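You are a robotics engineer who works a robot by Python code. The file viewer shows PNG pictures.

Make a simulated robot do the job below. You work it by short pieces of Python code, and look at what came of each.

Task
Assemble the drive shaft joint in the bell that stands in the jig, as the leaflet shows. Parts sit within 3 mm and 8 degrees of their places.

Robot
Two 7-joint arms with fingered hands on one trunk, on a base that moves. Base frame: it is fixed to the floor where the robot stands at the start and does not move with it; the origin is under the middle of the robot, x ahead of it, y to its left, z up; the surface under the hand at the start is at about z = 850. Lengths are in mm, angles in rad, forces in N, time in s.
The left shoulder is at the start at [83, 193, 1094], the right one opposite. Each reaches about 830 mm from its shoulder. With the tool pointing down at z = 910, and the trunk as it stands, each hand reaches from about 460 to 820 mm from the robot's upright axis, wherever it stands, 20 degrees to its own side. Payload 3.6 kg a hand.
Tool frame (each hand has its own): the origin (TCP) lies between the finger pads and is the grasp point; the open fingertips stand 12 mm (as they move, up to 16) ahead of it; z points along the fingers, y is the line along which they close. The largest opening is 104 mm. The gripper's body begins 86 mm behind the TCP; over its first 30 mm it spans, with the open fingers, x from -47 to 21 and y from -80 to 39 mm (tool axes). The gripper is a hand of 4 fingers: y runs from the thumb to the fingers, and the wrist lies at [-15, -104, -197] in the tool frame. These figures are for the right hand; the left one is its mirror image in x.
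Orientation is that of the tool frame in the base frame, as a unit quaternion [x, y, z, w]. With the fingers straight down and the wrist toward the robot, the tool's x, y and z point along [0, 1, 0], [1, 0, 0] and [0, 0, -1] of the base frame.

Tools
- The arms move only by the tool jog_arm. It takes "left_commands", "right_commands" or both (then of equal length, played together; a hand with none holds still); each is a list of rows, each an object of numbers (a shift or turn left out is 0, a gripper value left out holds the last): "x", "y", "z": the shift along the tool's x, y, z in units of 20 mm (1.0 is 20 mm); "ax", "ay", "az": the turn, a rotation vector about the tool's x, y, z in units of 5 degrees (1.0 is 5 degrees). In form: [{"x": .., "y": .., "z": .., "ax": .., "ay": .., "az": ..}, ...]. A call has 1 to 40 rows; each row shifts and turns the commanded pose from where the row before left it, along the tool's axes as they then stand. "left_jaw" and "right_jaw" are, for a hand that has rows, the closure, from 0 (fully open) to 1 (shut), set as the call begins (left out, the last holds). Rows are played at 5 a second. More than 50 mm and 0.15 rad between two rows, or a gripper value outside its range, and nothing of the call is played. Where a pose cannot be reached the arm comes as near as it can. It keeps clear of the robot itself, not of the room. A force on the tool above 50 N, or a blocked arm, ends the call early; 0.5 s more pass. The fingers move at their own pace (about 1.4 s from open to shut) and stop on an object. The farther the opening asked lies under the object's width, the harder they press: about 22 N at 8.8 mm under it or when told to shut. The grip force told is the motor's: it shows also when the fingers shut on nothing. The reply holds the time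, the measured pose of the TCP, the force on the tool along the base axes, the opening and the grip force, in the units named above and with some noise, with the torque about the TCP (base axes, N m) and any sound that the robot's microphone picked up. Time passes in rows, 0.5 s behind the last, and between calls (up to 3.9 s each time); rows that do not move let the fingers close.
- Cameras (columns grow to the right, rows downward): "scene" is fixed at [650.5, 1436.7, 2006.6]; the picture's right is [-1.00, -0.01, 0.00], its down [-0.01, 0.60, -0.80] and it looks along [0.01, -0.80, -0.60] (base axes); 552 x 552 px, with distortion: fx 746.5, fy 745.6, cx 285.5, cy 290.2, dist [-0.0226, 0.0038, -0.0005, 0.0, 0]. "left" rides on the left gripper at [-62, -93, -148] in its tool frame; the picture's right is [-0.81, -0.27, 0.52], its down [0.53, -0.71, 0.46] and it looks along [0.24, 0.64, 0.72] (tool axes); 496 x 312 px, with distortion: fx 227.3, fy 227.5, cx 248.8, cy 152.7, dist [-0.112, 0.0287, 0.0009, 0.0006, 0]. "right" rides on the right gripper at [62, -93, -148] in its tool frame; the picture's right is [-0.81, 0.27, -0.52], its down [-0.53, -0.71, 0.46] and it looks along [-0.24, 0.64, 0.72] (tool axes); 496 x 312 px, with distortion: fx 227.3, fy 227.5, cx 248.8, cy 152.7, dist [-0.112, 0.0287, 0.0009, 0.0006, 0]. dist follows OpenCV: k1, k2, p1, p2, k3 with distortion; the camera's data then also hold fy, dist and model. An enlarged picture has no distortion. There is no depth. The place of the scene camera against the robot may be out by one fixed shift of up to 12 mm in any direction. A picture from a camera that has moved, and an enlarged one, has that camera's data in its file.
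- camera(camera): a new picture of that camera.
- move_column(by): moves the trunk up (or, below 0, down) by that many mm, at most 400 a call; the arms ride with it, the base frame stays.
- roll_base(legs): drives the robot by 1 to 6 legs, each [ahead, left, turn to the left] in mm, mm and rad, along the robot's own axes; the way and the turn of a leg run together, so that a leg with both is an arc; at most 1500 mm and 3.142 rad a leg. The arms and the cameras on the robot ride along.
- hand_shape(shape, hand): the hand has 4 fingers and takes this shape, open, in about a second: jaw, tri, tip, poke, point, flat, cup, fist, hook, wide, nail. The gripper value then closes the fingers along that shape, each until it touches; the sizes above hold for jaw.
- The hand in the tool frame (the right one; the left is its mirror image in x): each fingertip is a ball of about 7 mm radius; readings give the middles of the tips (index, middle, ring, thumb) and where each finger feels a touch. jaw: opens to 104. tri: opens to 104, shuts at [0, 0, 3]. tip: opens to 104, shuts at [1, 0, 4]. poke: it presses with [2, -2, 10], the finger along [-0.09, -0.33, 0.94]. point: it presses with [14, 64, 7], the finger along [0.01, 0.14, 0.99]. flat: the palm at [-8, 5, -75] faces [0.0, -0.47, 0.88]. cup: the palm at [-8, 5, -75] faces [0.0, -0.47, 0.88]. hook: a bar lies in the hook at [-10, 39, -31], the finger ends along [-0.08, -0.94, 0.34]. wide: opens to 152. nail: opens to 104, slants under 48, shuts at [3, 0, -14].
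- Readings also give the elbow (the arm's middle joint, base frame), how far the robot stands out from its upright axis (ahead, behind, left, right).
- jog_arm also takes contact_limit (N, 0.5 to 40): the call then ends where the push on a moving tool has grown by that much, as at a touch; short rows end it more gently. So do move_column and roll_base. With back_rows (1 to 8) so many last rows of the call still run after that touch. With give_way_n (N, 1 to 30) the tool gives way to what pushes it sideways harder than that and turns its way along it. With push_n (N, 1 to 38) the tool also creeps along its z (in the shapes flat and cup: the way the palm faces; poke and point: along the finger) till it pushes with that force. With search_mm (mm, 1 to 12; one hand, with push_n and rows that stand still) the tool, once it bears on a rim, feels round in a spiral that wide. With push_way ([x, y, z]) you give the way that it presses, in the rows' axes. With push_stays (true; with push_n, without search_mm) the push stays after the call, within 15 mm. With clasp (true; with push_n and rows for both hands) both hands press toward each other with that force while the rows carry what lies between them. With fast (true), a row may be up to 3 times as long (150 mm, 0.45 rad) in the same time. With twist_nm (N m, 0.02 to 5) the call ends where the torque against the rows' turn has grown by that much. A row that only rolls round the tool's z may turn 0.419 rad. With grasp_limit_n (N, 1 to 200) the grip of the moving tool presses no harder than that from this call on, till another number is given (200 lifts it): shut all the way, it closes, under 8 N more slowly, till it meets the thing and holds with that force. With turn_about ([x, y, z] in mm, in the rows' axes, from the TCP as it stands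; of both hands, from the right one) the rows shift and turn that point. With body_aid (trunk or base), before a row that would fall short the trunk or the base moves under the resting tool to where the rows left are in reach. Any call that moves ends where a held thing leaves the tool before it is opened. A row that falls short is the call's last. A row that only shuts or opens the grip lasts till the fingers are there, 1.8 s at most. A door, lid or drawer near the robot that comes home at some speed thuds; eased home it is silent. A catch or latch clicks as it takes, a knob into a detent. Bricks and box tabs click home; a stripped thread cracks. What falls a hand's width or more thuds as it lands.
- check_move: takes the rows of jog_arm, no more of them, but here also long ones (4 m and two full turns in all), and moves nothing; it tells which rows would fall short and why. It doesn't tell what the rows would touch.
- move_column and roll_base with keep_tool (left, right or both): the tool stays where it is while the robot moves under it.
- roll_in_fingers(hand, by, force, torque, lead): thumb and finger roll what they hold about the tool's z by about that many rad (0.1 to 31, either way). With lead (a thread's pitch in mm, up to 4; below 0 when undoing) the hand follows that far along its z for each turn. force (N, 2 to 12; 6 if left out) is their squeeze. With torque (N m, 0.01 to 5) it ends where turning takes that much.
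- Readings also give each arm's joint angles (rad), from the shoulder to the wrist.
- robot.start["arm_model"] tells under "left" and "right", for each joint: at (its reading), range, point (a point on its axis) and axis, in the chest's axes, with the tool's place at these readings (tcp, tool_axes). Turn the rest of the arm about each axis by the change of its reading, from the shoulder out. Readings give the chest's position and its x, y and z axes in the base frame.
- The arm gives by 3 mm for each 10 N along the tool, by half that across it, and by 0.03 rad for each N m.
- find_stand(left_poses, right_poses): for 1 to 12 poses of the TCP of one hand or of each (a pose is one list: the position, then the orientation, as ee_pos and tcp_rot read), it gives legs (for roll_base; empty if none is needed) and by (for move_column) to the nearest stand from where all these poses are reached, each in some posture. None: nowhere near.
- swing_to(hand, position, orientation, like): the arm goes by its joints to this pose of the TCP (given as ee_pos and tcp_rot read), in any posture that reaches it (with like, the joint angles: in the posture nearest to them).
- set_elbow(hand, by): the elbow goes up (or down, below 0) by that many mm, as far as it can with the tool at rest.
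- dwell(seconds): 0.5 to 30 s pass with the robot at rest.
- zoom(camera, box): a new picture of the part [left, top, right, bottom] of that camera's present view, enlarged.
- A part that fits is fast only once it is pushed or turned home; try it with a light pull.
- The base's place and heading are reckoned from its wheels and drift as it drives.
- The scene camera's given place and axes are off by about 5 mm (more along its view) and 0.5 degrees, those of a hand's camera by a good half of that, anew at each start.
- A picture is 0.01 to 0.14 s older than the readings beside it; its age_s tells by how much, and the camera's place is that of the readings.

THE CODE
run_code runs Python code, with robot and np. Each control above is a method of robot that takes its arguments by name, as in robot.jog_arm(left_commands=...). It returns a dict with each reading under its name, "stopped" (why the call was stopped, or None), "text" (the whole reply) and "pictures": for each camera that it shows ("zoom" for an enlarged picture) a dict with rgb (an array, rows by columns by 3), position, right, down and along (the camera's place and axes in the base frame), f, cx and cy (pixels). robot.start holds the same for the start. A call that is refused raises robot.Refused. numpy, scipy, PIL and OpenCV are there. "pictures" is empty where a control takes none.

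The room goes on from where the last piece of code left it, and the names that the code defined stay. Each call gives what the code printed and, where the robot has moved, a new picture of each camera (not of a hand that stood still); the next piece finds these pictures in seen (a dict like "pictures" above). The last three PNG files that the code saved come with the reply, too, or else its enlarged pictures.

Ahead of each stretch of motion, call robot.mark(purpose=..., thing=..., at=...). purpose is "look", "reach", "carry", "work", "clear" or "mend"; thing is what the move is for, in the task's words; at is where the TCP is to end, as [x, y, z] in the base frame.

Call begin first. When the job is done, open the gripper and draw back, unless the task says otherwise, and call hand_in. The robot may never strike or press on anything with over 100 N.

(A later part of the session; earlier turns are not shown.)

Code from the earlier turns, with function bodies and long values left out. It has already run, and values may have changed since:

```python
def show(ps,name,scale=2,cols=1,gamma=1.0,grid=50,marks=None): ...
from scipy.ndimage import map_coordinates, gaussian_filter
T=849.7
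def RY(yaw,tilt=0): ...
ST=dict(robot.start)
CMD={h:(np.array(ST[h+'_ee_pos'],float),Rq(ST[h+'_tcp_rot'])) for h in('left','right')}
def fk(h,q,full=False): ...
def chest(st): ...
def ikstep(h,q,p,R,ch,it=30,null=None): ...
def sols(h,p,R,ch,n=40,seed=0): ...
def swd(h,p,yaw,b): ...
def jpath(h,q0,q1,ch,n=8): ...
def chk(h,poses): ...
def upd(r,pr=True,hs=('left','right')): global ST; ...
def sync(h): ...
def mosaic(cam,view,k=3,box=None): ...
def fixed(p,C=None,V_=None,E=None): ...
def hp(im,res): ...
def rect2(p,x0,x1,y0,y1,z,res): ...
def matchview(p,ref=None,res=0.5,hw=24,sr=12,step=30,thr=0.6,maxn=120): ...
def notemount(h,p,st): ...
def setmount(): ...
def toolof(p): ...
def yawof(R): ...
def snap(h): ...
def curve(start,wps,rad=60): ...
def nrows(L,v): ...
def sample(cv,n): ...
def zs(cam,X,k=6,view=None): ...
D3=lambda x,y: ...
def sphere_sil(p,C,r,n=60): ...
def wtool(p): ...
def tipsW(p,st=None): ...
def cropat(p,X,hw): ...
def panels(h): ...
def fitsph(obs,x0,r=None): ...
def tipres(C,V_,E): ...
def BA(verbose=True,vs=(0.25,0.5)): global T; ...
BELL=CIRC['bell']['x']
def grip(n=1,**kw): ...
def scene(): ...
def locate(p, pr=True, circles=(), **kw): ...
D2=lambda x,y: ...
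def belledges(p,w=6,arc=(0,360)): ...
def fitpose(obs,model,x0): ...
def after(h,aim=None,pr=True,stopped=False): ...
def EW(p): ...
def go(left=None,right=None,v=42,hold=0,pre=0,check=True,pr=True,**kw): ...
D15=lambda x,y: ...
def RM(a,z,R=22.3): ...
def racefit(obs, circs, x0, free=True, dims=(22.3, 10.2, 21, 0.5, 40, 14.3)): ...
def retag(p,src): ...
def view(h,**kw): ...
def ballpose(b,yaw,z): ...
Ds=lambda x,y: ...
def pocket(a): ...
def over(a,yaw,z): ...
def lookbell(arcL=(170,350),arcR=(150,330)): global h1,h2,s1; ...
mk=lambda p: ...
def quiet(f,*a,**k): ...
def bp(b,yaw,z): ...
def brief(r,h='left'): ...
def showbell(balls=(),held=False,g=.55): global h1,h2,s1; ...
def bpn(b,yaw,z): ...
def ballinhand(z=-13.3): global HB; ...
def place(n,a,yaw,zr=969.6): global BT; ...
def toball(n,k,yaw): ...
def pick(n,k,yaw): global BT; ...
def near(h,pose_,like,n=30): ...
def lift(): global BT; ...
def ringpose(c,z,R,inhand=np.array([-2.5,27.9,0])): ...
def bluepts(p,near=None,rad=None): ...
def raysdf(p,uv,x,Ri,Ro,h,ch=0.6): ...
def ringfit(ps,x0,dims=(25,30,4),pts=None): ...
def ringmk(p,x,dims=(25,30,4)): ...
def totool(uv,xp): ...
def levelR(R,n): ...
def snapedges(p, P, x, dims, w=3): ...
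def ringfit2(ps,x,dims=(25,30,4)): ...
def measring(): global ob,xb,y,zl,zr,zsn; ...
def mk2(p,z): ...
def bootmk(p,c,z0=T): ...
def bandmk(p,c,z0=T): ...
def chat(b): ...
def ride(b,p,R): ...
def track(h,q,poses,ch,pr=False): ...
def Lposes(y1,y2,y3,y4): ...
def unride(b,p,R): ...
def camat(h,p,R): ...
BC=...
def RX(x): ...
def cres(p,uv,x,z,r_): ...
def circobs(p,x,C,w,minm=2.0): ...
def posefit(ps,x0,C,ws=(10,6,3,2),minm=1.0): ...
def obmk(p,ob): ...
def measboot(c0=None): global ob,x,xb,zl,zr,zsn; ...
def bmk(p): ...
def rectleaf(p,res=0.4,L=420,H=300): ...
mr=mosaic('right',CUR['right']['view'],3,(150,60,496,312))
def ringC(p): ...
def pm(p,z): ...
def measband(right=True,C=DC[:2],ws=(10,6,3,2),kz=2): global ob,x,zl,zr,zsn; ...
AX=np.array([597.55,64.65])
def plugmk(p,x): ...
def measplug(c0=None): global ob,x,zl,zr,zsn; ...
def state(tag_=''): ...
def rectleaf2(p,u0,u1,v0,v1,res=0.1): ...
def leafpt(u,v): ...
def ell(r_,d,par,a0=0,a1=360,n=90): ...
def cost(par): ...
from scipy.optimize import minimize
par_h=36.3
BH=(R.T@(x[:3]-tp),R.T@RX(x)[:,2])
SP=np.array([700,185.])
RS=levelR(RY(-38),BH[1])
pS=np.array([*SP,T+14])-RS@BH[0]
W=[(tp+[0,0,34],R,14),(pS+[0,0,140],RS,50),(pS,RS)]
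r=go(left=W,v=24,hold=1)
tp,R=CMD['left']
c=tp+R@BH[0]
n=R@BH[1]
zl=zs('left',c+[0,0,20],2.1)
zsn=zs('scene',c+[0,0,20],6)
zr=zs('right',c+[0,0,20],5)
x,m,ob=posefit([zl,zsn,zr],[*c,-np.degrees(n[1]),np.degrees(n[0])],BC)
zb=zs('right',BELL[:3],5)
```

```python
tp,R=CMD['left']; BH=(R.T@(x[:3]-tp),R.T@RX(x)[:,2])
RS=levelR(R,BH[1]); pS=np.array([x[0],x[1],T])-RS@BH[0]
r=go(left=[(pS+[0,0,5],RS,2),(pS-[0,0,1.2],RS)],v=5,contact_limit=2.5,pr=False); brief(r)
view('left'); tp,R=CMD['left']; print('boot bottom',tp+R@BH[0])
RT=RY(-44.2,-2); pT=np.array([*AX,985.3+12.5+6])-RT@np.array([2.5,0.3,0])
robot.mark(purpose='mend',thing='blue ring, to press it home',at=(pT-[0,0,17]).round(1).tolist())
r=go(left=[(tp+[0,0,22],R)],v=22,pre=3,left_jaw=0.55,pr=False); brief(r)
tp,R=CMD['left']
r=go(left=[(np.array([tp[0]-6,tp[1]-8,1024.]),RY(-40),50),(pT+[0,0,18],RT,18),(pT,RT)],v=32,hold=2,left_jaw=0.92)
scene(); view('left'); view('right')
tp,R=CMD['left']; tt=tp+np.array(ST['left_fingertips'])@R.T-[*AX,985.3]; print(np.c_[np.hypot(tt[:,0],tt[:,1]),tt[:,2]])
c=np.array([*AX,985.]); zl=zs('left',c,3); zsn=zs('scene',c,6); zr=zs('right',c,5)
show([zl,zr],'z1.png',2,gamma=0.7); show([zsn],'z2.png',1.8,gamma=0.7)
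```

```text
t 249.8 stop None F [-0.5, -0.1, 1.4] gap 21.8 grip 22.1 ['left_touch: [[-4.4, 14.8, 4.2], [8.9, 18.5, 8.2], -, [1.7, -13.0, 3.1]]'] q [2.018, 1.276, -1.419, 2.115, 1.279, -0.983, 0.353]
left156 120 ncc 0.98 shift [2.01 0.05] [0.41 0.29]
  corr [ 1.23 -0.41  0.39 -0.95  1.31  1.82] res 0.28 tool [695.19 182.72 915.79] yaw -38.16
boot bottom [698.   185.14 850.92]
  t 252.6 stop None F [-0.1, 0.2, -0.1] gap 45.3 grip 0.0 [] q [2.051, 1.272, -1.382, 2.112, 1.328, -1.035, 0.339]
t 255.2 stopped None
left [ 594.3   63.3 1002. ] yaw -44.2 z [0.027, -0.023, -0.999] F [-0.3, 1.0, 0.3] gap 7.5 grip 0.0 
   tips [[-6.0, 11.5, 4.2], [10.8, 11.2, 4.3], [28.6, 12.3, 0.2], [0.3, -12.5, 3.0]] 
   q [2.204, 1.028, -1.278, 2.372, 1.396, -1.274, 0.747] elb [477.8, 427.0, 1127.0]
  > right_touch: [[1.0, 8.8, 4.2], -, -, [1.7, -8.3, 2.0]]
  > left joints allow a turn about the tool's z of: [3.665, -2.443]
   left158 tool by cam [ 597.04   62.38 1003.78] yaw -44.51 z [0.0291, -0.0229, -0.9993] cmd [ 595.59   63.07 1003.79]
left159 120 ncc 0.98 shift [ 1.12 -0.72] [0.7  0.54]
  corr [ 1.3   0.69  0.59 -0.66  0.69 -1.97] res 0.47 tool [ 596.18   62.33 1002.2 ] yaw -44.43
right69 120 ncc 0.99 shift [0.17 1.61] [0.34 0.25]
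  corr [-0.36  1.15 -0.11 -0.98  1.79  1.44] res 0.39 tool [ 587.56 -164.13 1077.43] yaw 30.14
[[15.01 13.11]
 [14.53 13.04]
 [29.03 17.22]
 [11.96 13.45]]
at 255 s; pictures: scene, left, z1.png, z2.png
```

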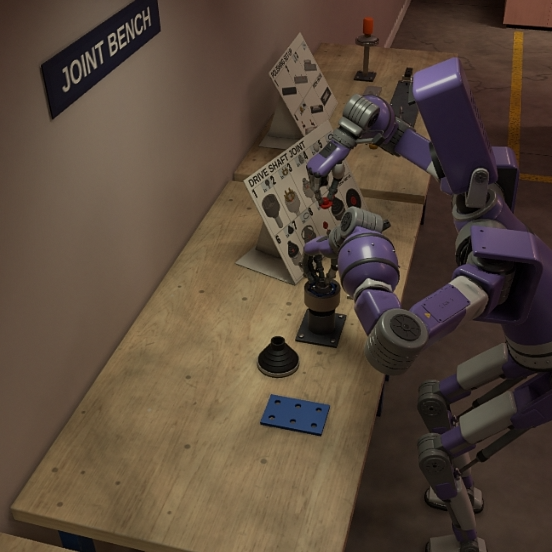

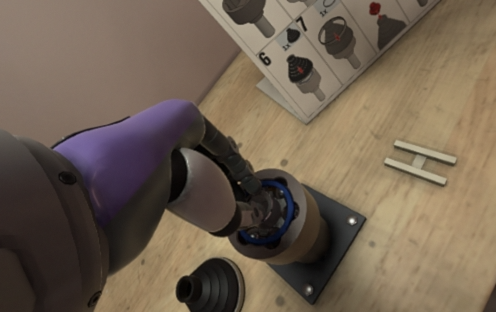

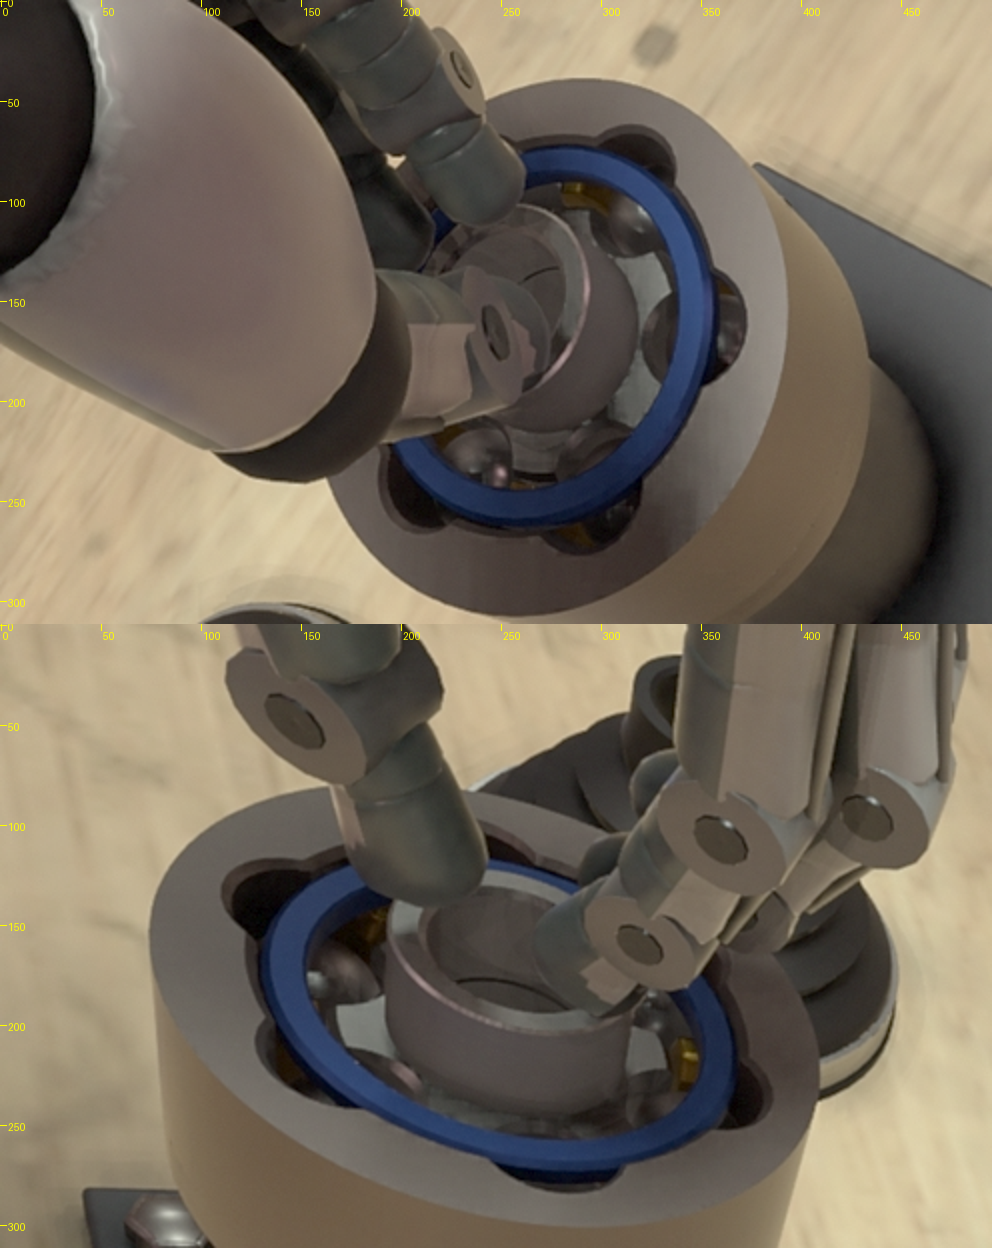

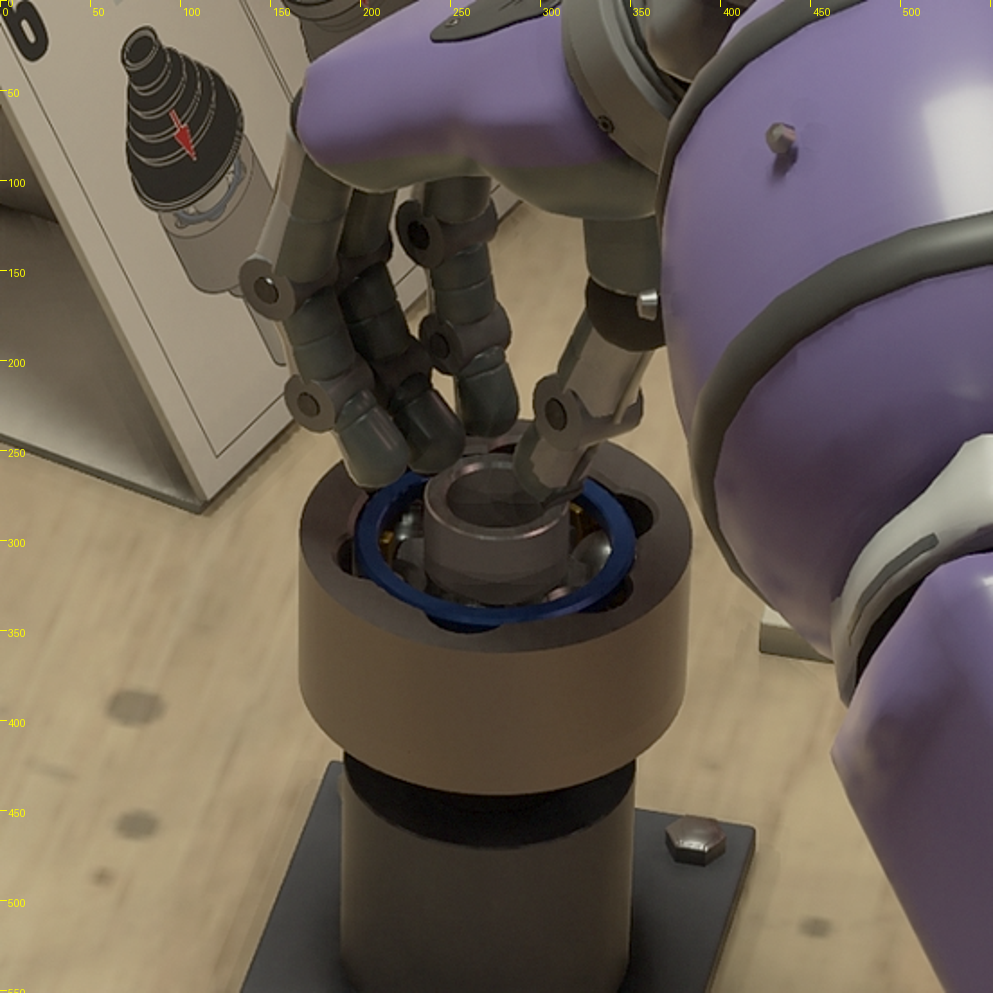

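```python
tp,R=CMD['left']
r=go(left=[(tp+R@np.array([0,-1.0,0])-[0,0,11.5],R)],v=4,contact_limit=8)
view('left'); tp1,R=CMD['left']; print(tp1)
```

```text
t 256.7 stopped stopped in row 5 (left hand): the force on the tool changed by as much as was asked; the commanded pose now lies on the row's line, as far along as the tool got
left [592.7  65.7 996.3] yaw -44.2 z [0.028, -0.025, -0.999] F [0.0, 0.4, 0.2] gap 7.0 grip 0.0 
   tips [[-6.0, 11.5, 4.2], [10.8, 11.2, 4.3], [28.6, 12.3, 0.2], [0.3, -12.5, 3.0]] 
   q [2.187, 1.038, -1.278, 2.386, 1.377, -1.267, 0.752] elb [474.1, 432.8, 1121.8]
  > right_touch: [[1.7, 8.8, 4.1], -, -, [0.8, -9.5, 1.9]]
  > left joints allow a turn about the tool's z of: [3.665, -2.443]
  > stopped in row 5 (left hand): the force on the tool changed by as much as was asked; the commanded pose now lies on the row's line, as far along as the tool got
   left160 tool by cam [594.52  63.13 996.84] yaw -44.26 z [0.0291, -0.0259, -0.9992] cmd [594.46  63.91 996.57]
left161 120 ncc 0.98 shift [-0.56 -0.51] [0.19 0.18]
  corr [-0.54  0.42 -0.11  0.55 -0.45  0.94] res 0.52 tool [594.91  63.7  997.1 ] yaw -44.30
[594.91  63.7  997.1 ]
at 257 s; pictures: scene, left, 1695_zoom.png, 1696_zoom.png, 1697_zoom.png
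```

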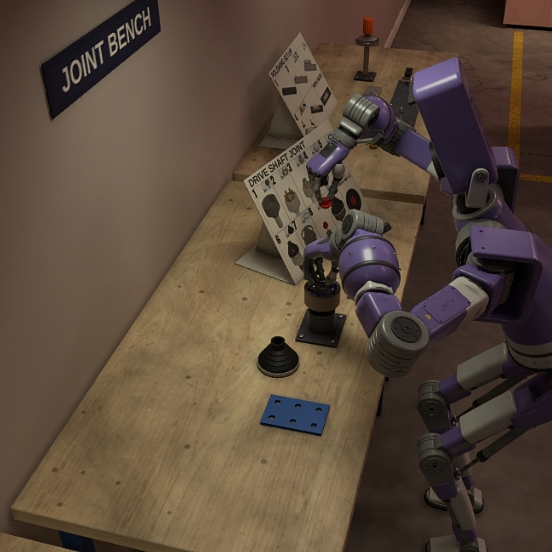

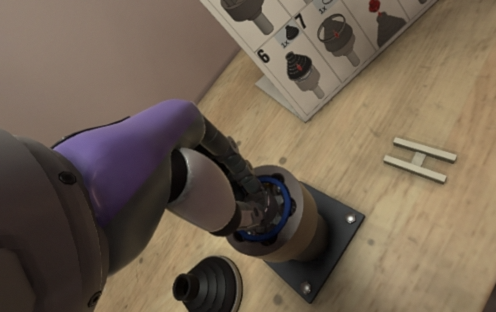

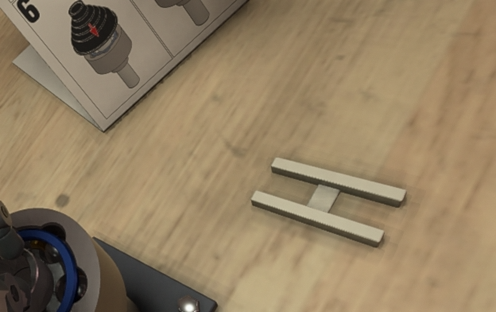

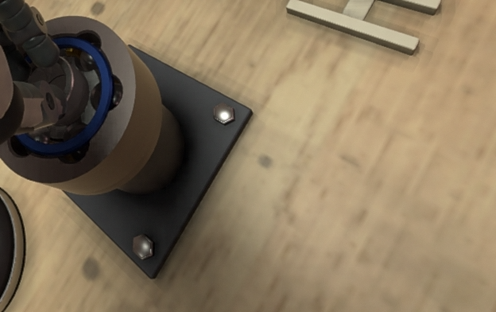

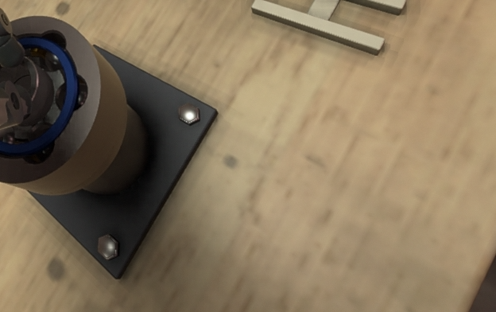

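```python
tp,R=CMD['left']
pT=np.array([*AX,991.0])-R@np.array([2.5,0.2,0])
r=go(left=[(tp+[0,0,2],R)],v=8,hold=2,left_jaw=0.675,pr=False); brief(r)
r=go(left=[(pT,R)],v=6,hold=1,contact_limit=3,pr=False); brief(r)
scene(); view('left'); view('right')
def tipsrel(z0):
    tp,R=CMD['left']; tt=tp+np.array(ST['left_fingertips'])@R.T-[*AX,z0]; print(np.c_[np.hypot(tt[:,0],tt[:,1]),np.degrees(np.arctan2(tt[:,1],tt[:,0])),tt[:,2]])
tipsrel(974.3)
c=np.array([*AX,980.]); zl=zs('left',c,3); zsn=zs('scene',c,6); zr=zs('right',c,5)
show([zl,zr],'z1.png',2,gamma=0.7); show([zsn],'z2.png',1.8,gamma=0.7)
```

```text
t 257.6 stop None F [1.4, 0.5, -0.1] gap 30.5 grip 0.0 [] q [2.19, 1.035, -1.276, 2.384, 1.382, -1.269, 0.754]
  t 258.7 stop None F [0.5, 0.3, 0.0] gap 30.5 grip 0.0 [] q [2.173, 1.035, -1.285, 2.391, 1.354, -1.26, 0.759]
left164 120 ncc 0.98 shift [ 1.64 -0.26] [0.4  0.22]
  corr [ 0.98  0.26 -0.2  -0.07  1.36  0.94] res 0.43 tool [595.2   62.26 991.18] yaw -44.30
right70 120 ncc 0.99 shift [0.08 1.64] [0.33 0.23]
  corr [-0.25  1.19 -0.1  -0.93  1.78  1.59] res 0.45 tool [ 587.53 -164.33 1077.88] yaw 30.10
[[ 26.46 -65.2   13.94]
 [ 25.53 -26.6   13.87]
 [ 35.15   0.68  17.85]
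 [ 23.8  145.23  12.84]]
at 259 s; pictures: scene, left, z1.png, z2.png
```

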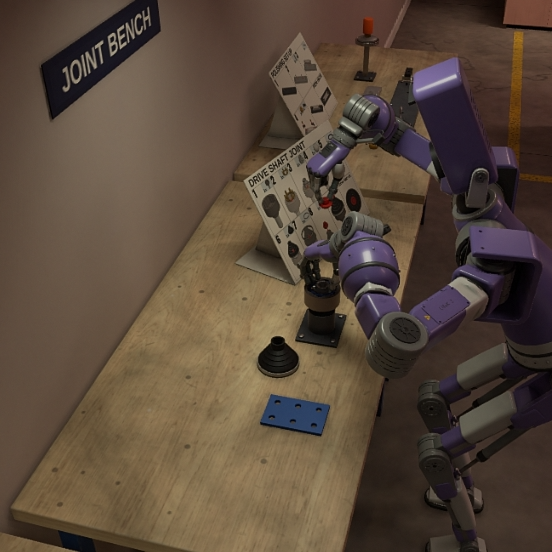

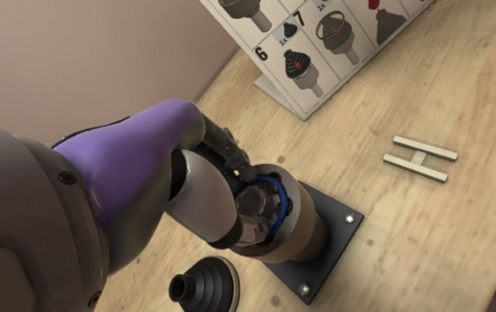

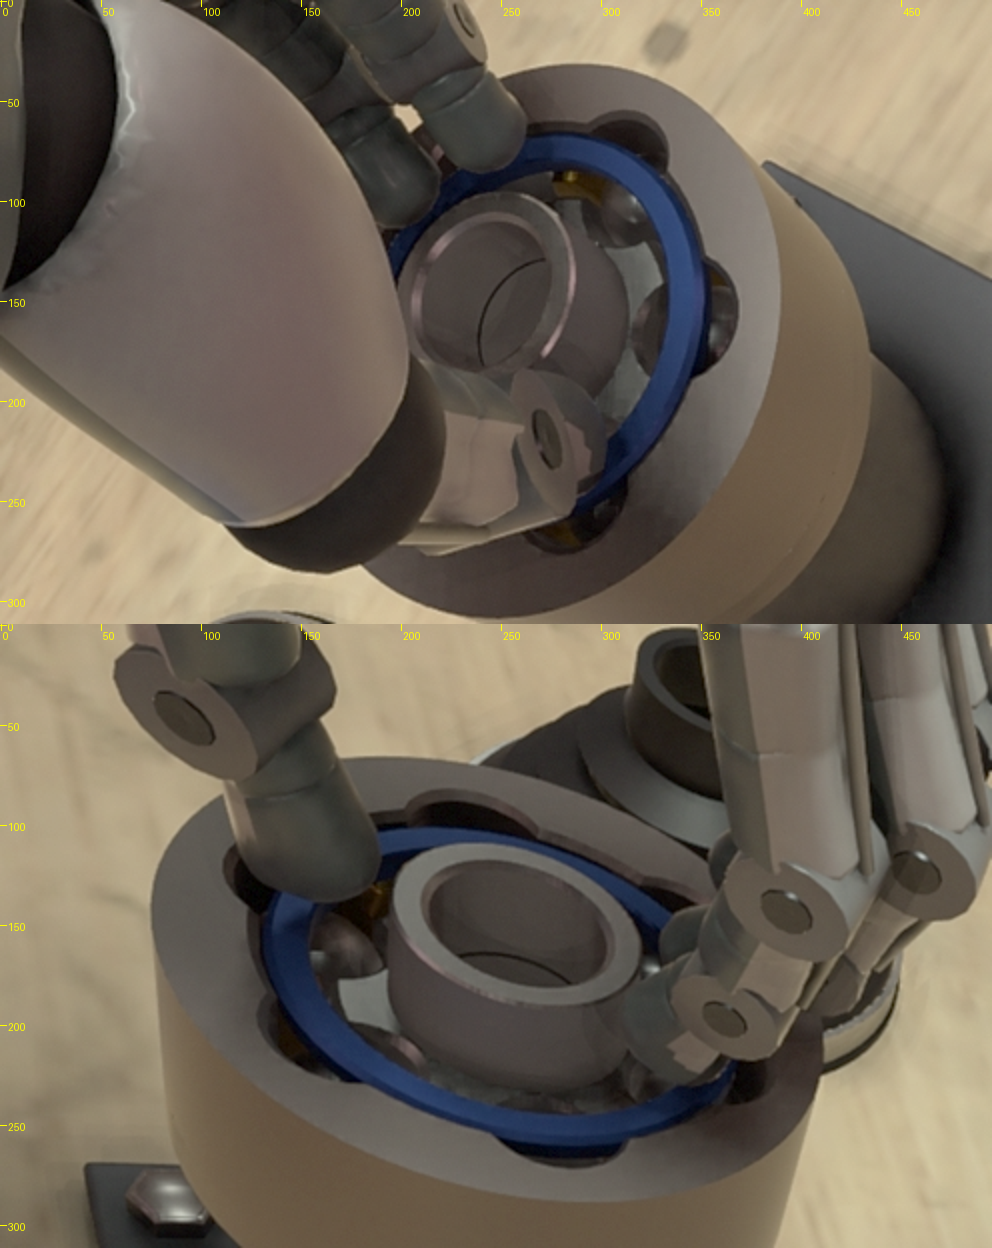

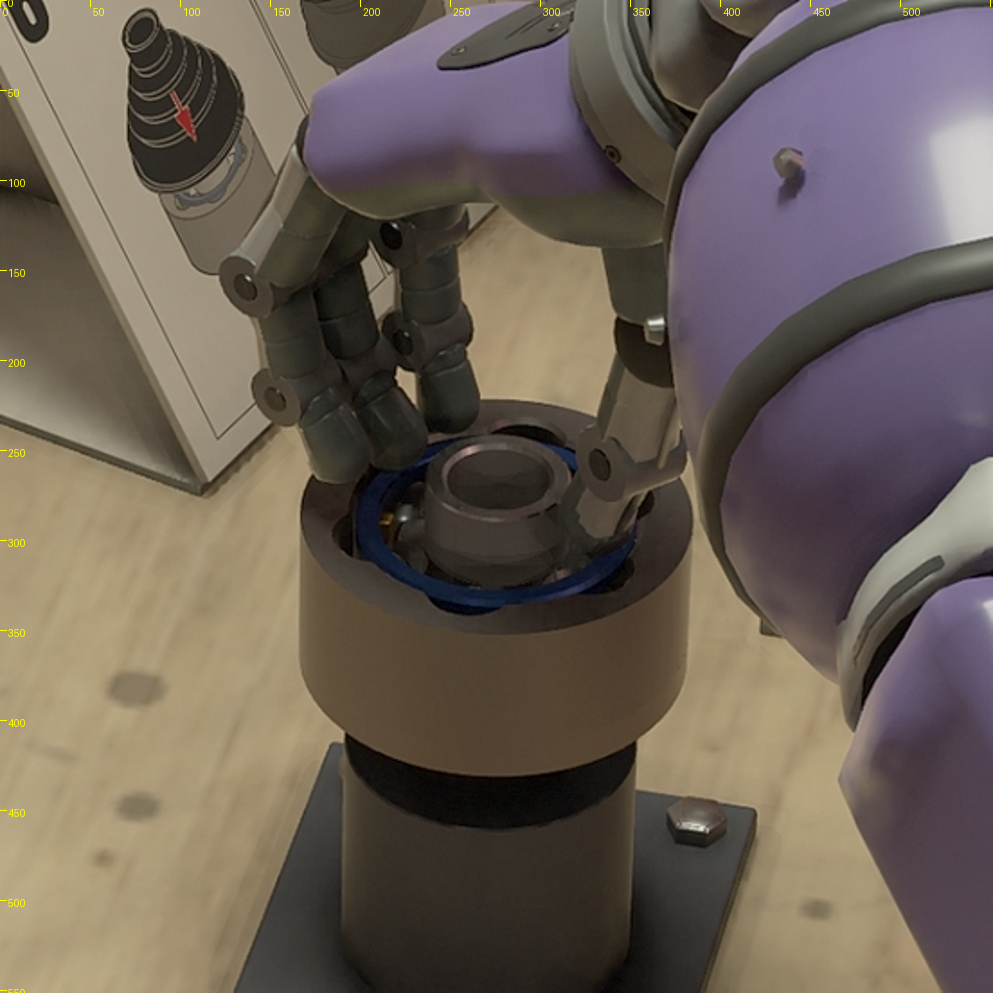

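```python
tp,R=CMD['left']
robot.mark(purpose='work',thing='blue ring',at=(tp-[0,0,6]).round(1).tolist())
d=R@np.array([0.4,-1.3,0])
r=go(left=[(tp+d-[0,0,3],R,1),(tp+d-[0,0,11.5],R)],v=3,hold=2,contact_limit=12)
print([s for s in r['text'].split('\n') if 'mean' in s])
scene(); view('left'); view('right'); tipsrel(974.3)
zl=zs('left',c,3); zsn=zs('scene',c,6); zr=zs('right',c,5)
x,m1,m2=ringfit([zl,zsn,zr],[597.6,64.6,970.5,0,0]); y,m,ob=ringfit2([zl,zsn,zr],x); print('ring',x,y,m)
show([zl,zr],'z1.png',2,gamma=0.7); show([zsn],'z2.png',1.8,gamma=0.7)
```

```text
t 260.4 stopped stopped in row 6 (left hand): the force on the tool changed by as much as was asked; the commanded pose now lies on the row's line, as far along as the tool got
left [593.9  63.9 987.3] yaw -44.1 z [0.029, -0.022, -0.999] F [-0.3, 0.8, 3.0] gap 33.2 grip 0.0 
   tips [[-6.1, 24.6, 3.9], [11.1, 24.2, 4.0], [28.2, 24.9, 0.1], [0.2, -25.5, 2.5]] 
   q [2.159, 1.042, -1.286, 2.395, 1.346, -1.257, 0.756] elb [475.3, 430.1, 1117.9]
  > left_touch: [-, -, -, [3.1, -27.7, 10.2]]
  > right_touch: [[1.2, 9.6, 4.4], -, -, [1.2, -9.6, 1.9]]
  > left joints allow a turn about the tool's z of: [3.665, -2.443]
  > heard: snap
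  > stopped in row 6 (left hand): the force on the tool changed by as much as was asked; the commanded pose now lies on the row's line, as far along as the tool got
   left165 tool by cam [593.2   64.1  987.44] yaw -44.34 z [0.0278, -0.0236, -0.9993] cmd [594.4   63.5  987.37]
[]
left166 120 ncc 0.98 shift [-1.88 -0.12] [0.09 0.19]
  corr [-0.97 -0.24  1.37 -0.28 -0.96 -0.01] res 0.53 tool [594.97  64.   987.19] yaw -44.31
right71 120 ncc 0.99 shift [1.63 0.29] [0.08 0.2 ]
  corr [-1.29  1.6  -1.01  1.71  0.71  0.23] res 0.47 tool [ 587.23 -164.22 1078.03] yaw 30.09
[[ 24.78 -64.01   9.87]
 [ 24.58 -23.22   9.81]
 [ 34.99   3.52  13.79]
 [ 26.86 140.09   9.45]]
ring [597.41  64.69 971.61  -0.01   0.69] [597.56  64.69 970.44   0.07   0.01  25.1   29.38   5.05] 0.09963297916026354
at 260 s; pictures: scene, left, z1.png, z2.png
```

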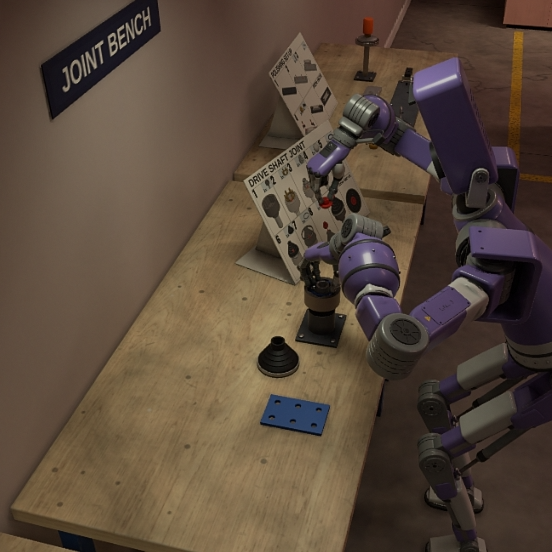

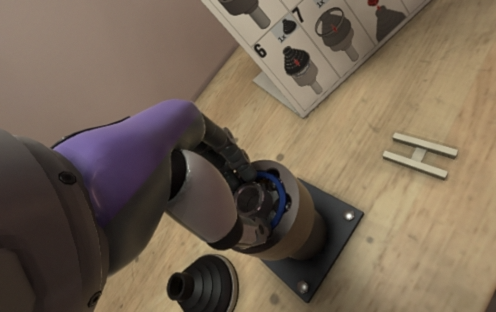

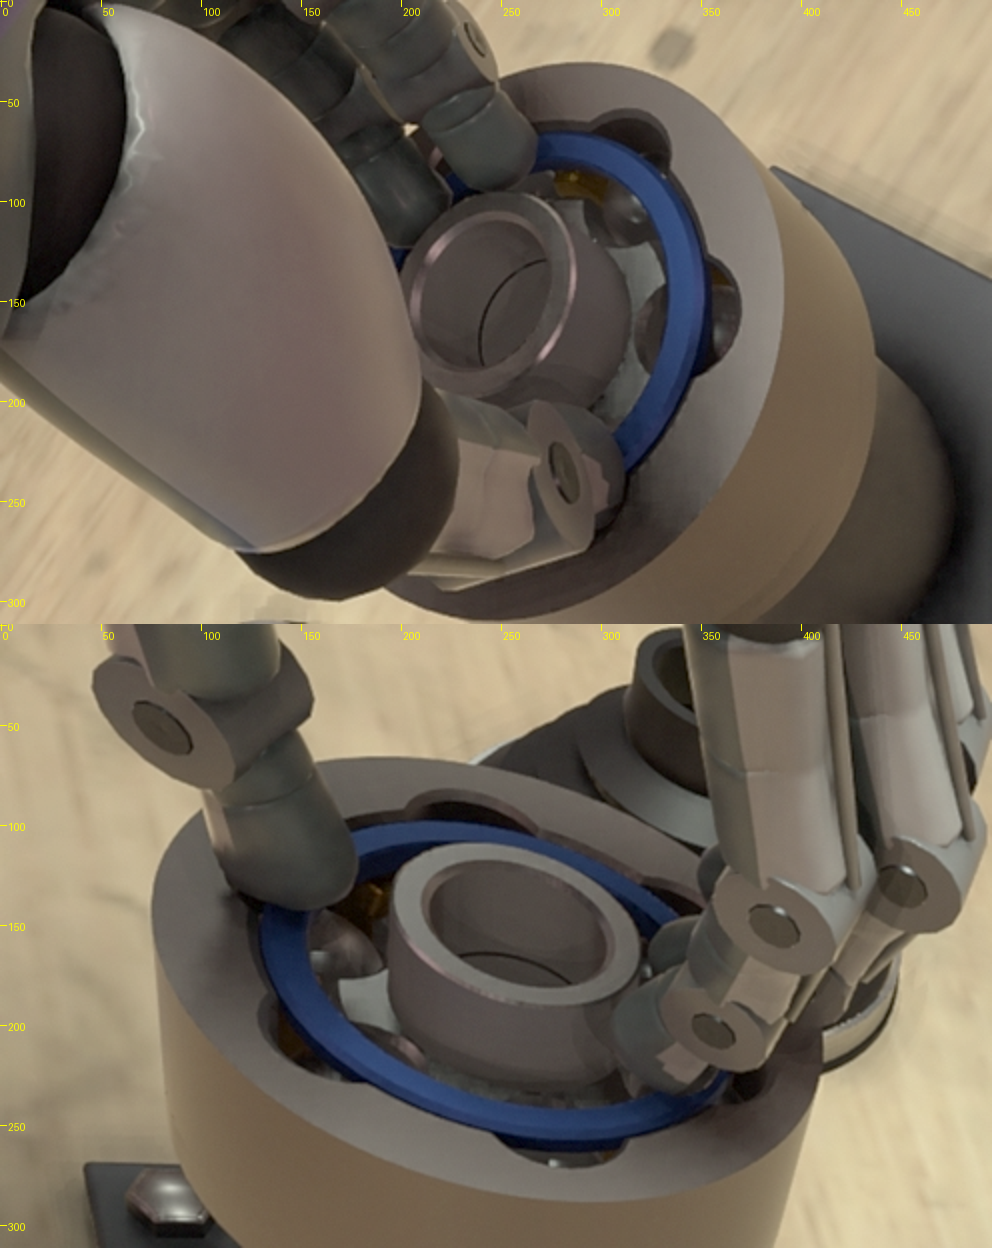

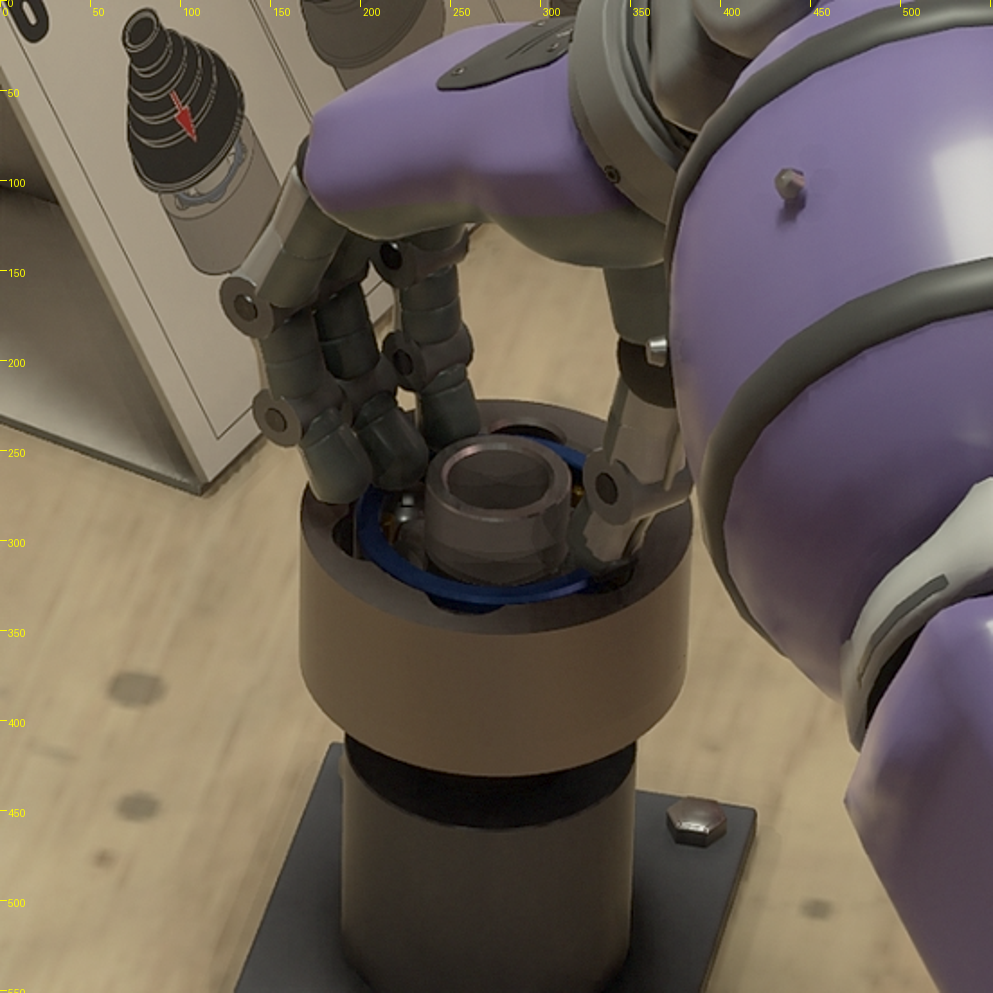

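```python
r3=zs('right',leafpt(205,170),4)
im=rectleaf2(r3,165,232,145,210,0.05)
show([im],'z1.png',1,1,gamma=0.8,grid=50)
r4=zs('right',leafpt(290,170),4)
show([r3,r4],'z2.png',2,1,gamma=0.8)
```

```text
at 260 s; pictures: z1.png, z2.png
```

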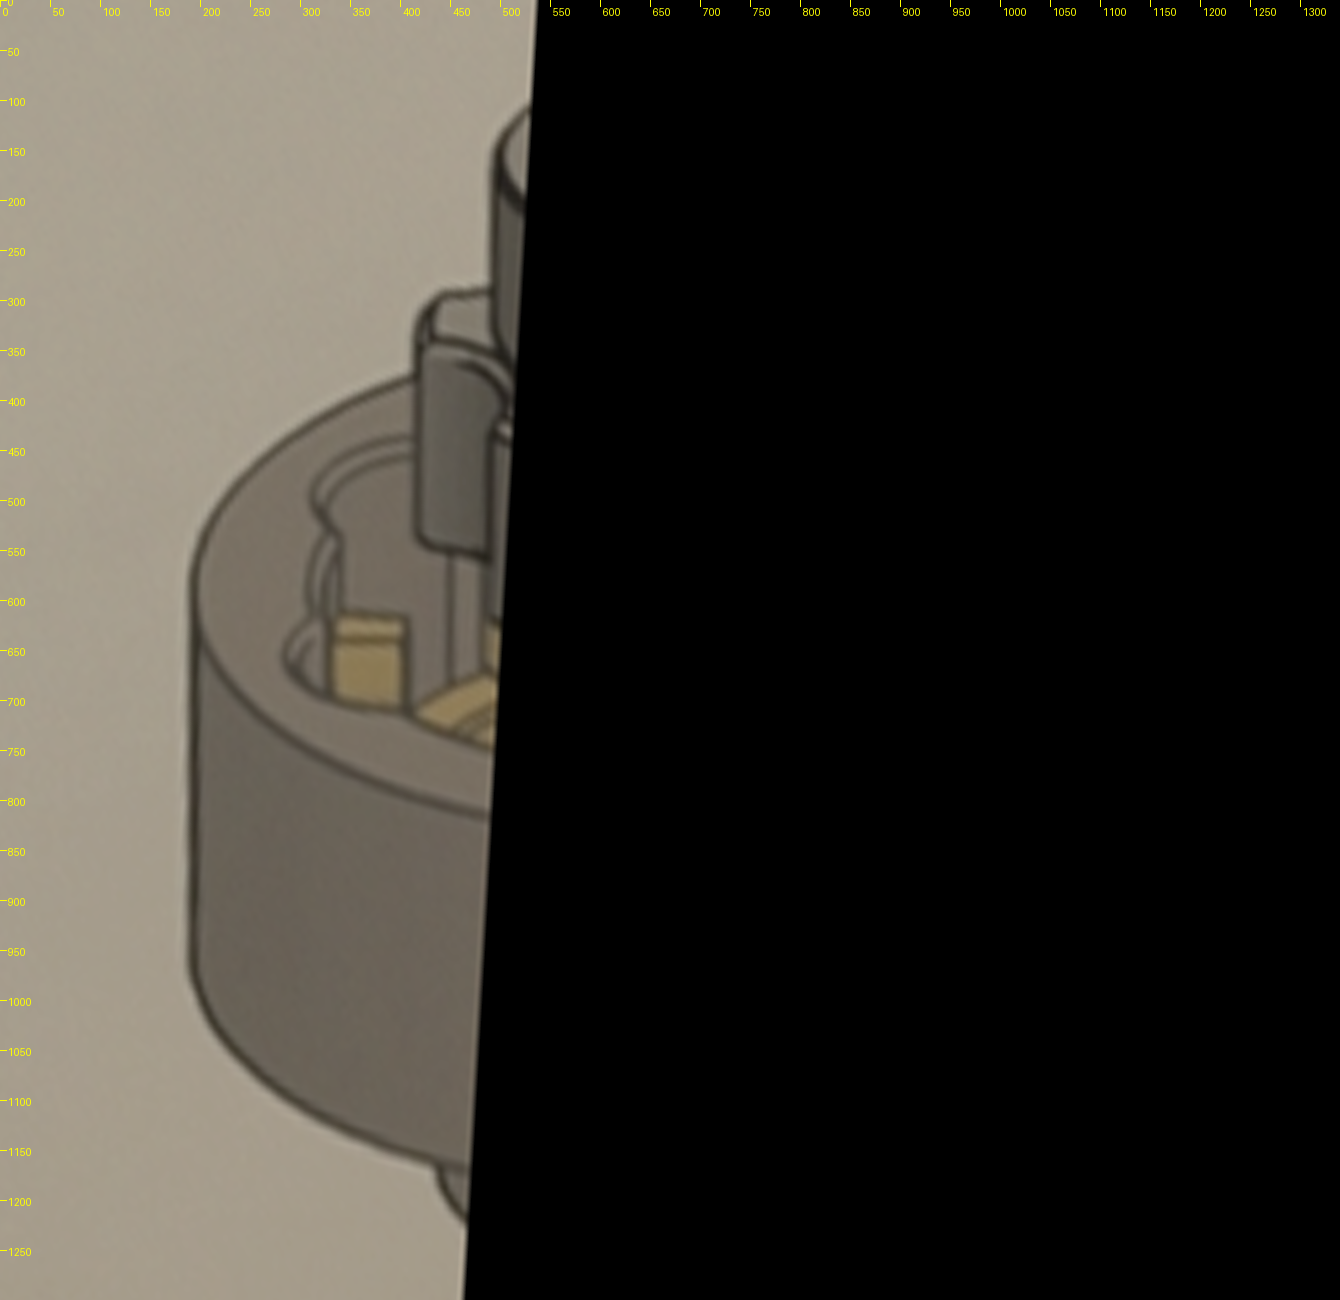

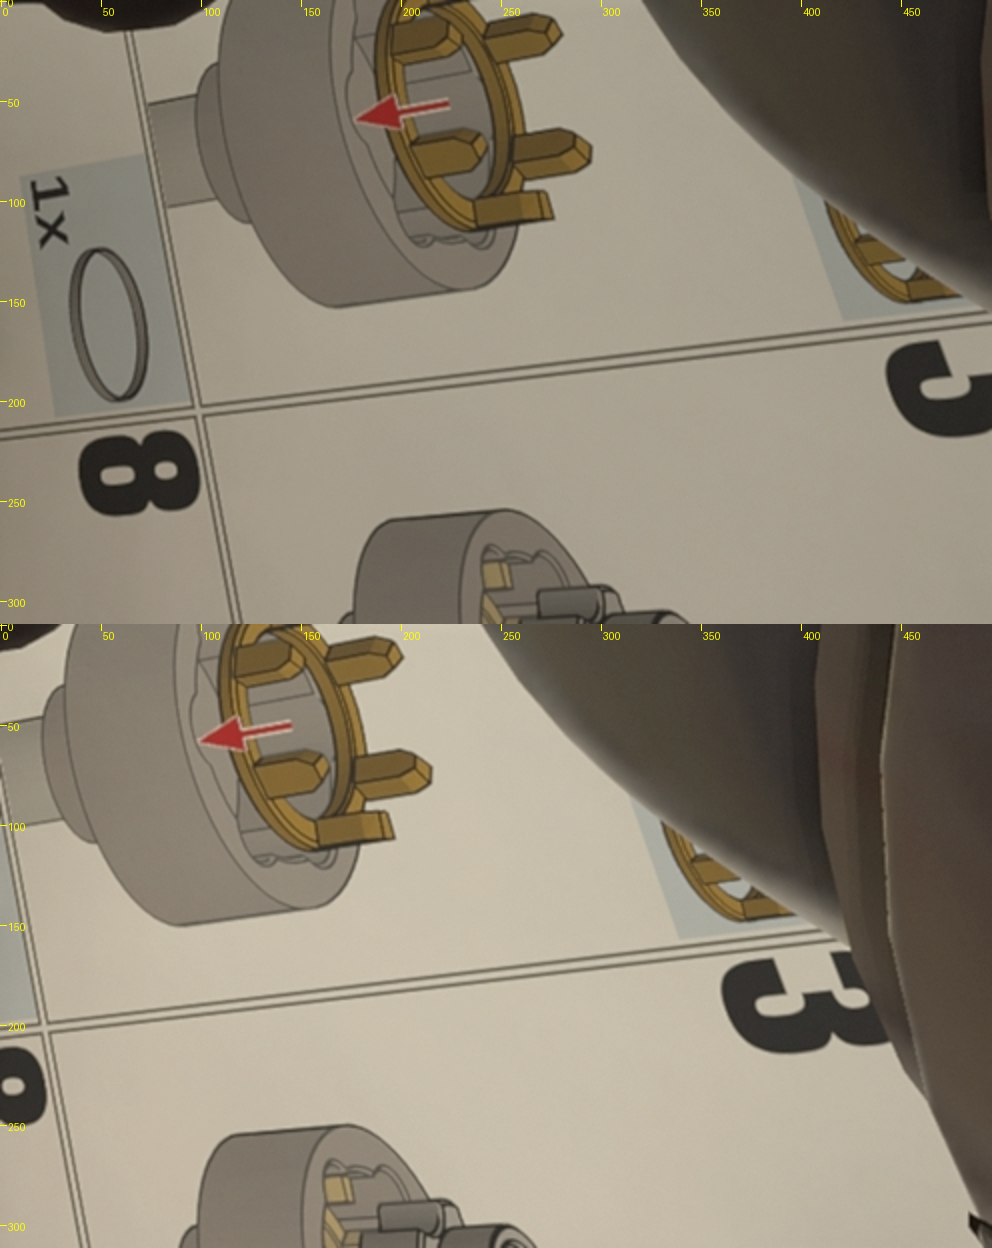

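```python
im=rectleaf2(mr,170,230,145,200,0.05)
gs=gaussian_filter(im.astype(float).mean(2),2)
def cost(par):
    P=np.vstack([ell(41.9,0,par,-40,220),ell(41.9,par_h,par,10,50,30),ell(41.9,par_h,par,130,170,30)])
    return map_coordinates(gs,[P[:,1],P[:,0]],order=1,mode='nearest').mean()
best=min((minimize(cost,x0_,method='Nelder-Mead',options=dict(initial_simplex=np.array(x0_)+np.vstack([np.zeros(5),np.diag([6,6,0.1,0.01,0.01])]),maxiter=2000)) for x0_ in ([cx,cy,11.2,0.5,-0.01] for cx in (560,580,600,620) for cy in (380,400,420,440))),key=lambda s:s.fun); par=best.x; print(par)
def pt(r_,a,d): return ell(r_,d,par,a,a,1)[0]
mk=[(ell(41.9,0,par),(255,0,0))]+[(np.array([pt(r_,a,d) for a in (0,180) for r_ in (23,25,27,29)]),col) for d,col in ((0,(255,255,0)),(4,(0,255,0)),(5.3,(0,200,255)))]
show([im],'z1.png',1.3,1,gamma=0.8,grid=50,marks=[mk])
```

```text
[595.87 374.46  11.38   0.52  -0.02]
at 260 s; pictures: z1.png
```

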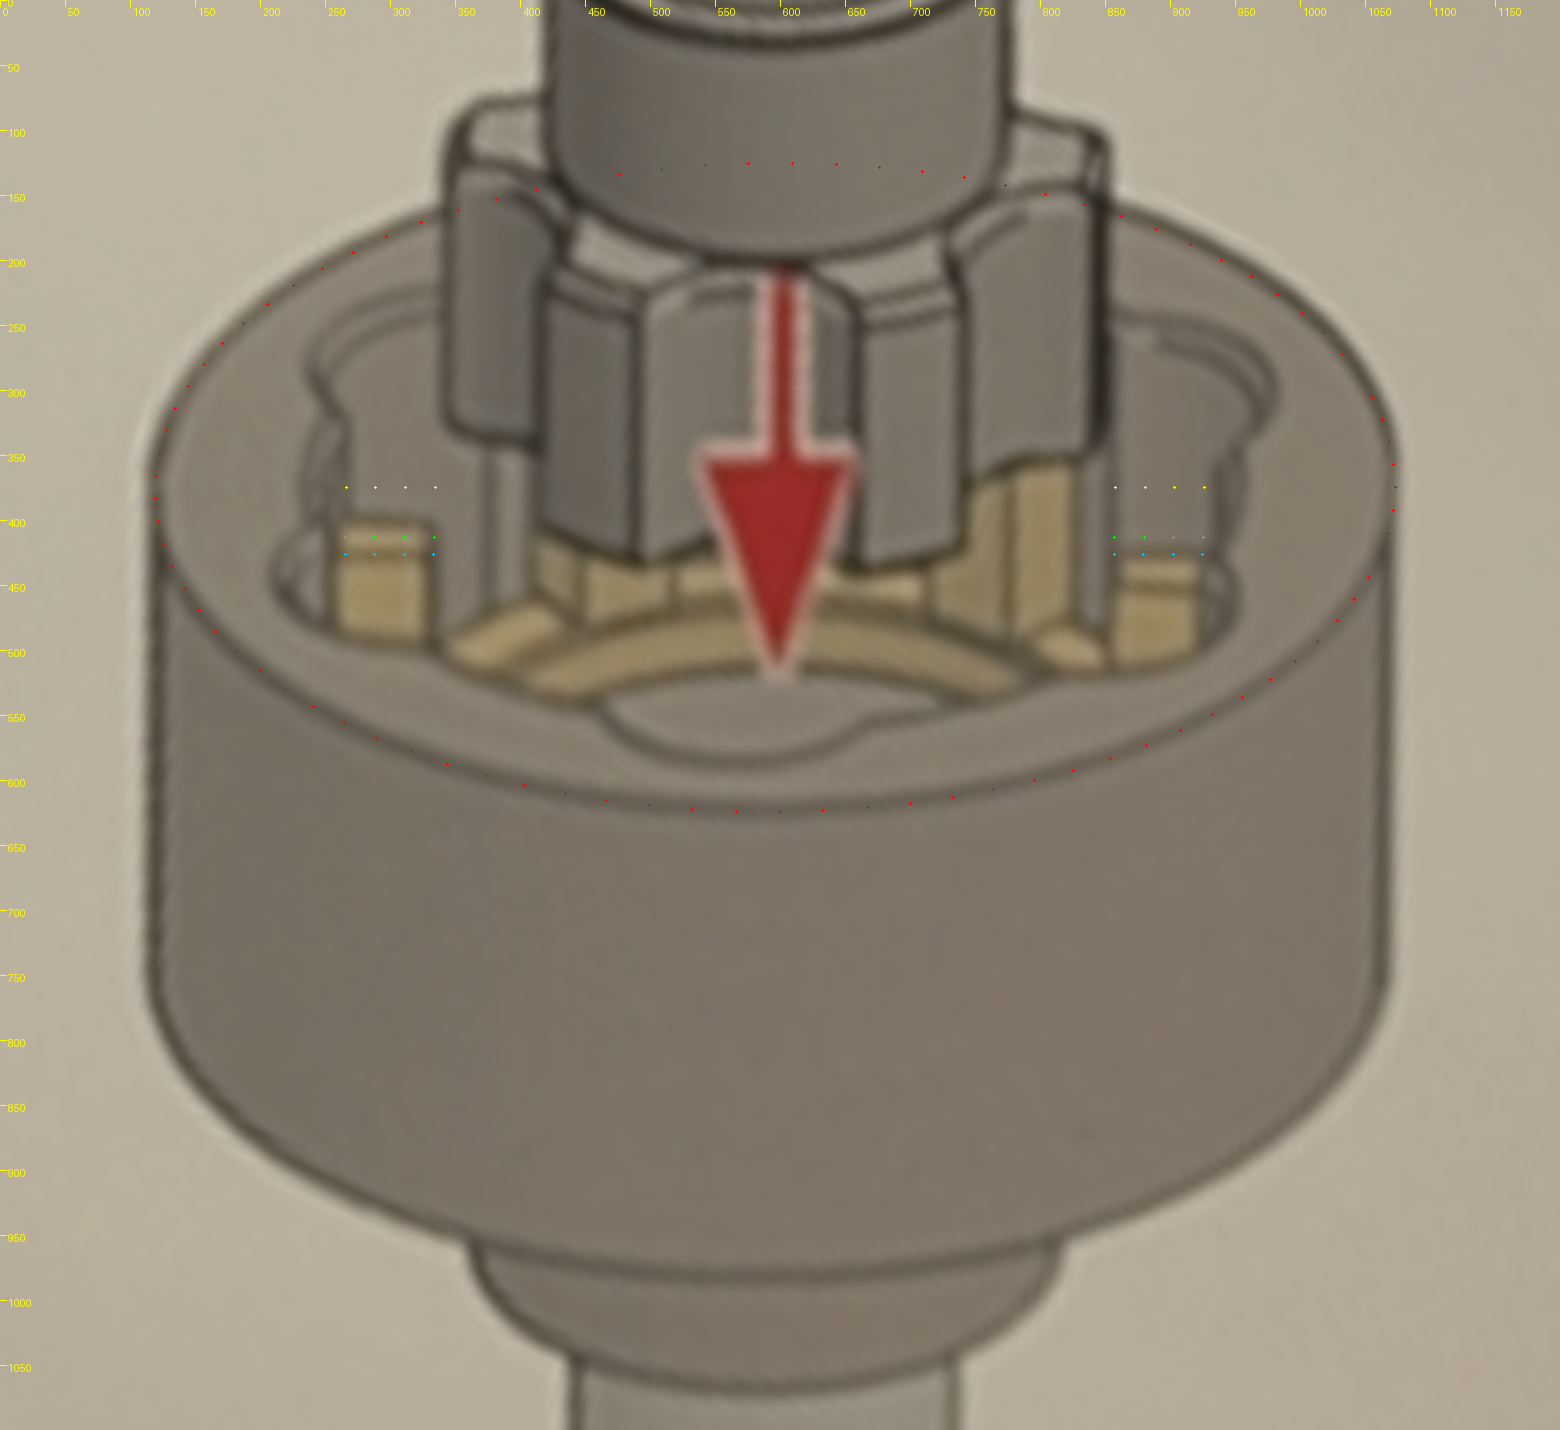

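```python
cb=np.array([698,185,T+30]); zl=zs('left',cb,3); zsn=zs('scene',cb,6); zr=zs('right',cb,5)
xb,m,ob=posefit([zl,zsn,zr],[698,185,T,0,0],BC,ws=(8,5,3,2)); print(xb,m)
assert abs(xb[2]-T)<1 and np.abs(xb[3:]).max()<1.5
tp,R=CMD['left']; RG=RY(-38); pG=np.array([xb[0],xb[1],T+65.2])-RG@np.array([2.5,-0.8,0])
robot.mark(purpose='reach',thing='black boot',at=pG.round(1).tolist())
r=go(left=[(tp+[0,0,36],R,18),(pG+[0,0,104],RG,55),(pG,RG)],v=32,hold=2,left_jaw=0.5,pr=False); brief(r)
print([s for s in r['text'].split('\n') if 'heard' in s])
scene(); view('left'); view('right')
tp,R=CMD['left']; print('boot in tool',R.T@(xb[:3]-tp))
zb=zs('right',BELL[:3],5); zb2=zs('left',BELL[:3],3); show([zb,zb2],'z1.png',2,gamma=0.7)
x,m1,m2=ringfit([zb,zb2],[597.6,64.6,971.3,0,0]); print('ring',x, ringfit2([zb,zb2],x)[:2])
```

```text
[697.89 185.34 850.72   0.12  -0.02] 0.08573067865108332
  t 263.2 stop None F [0.0, -0.4, 0.3] gap 50.9 grip 0.0 [] q [1.955, 1.251, -1.333, 2.051, 1.377, -1.025, 0.293]
[]
left168 120 ncc 0.98 shift [ 1.39 -0.38] [0.07 0.09]
  corr [ 0.85  0.45 -1.14 -0.52 -0.4   0.97] res 0.29 tool [695.88 182.31 914.16] yaw -38.18
right72 120 ncc 0.99 shift [1.64 0.29] [0.07 0.19]
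  corr [-1.1   1.43 -1.02  1.43  0.32  0.16] res 0.39 tool [ 587.62 -164.26 1078.05] yaw 30.11
boot in tool [ 3.77 -0.57 63.43]
ring [597.49  64.71 971.58  -0.27   0.48] (array([597.57,  64.74, 970.85,   0.06,   0.02,  24.76,  29.86,   4.24]), np.float64(0.06350064310404702))
at 263 s; pictures: scene, left, z1.png
```

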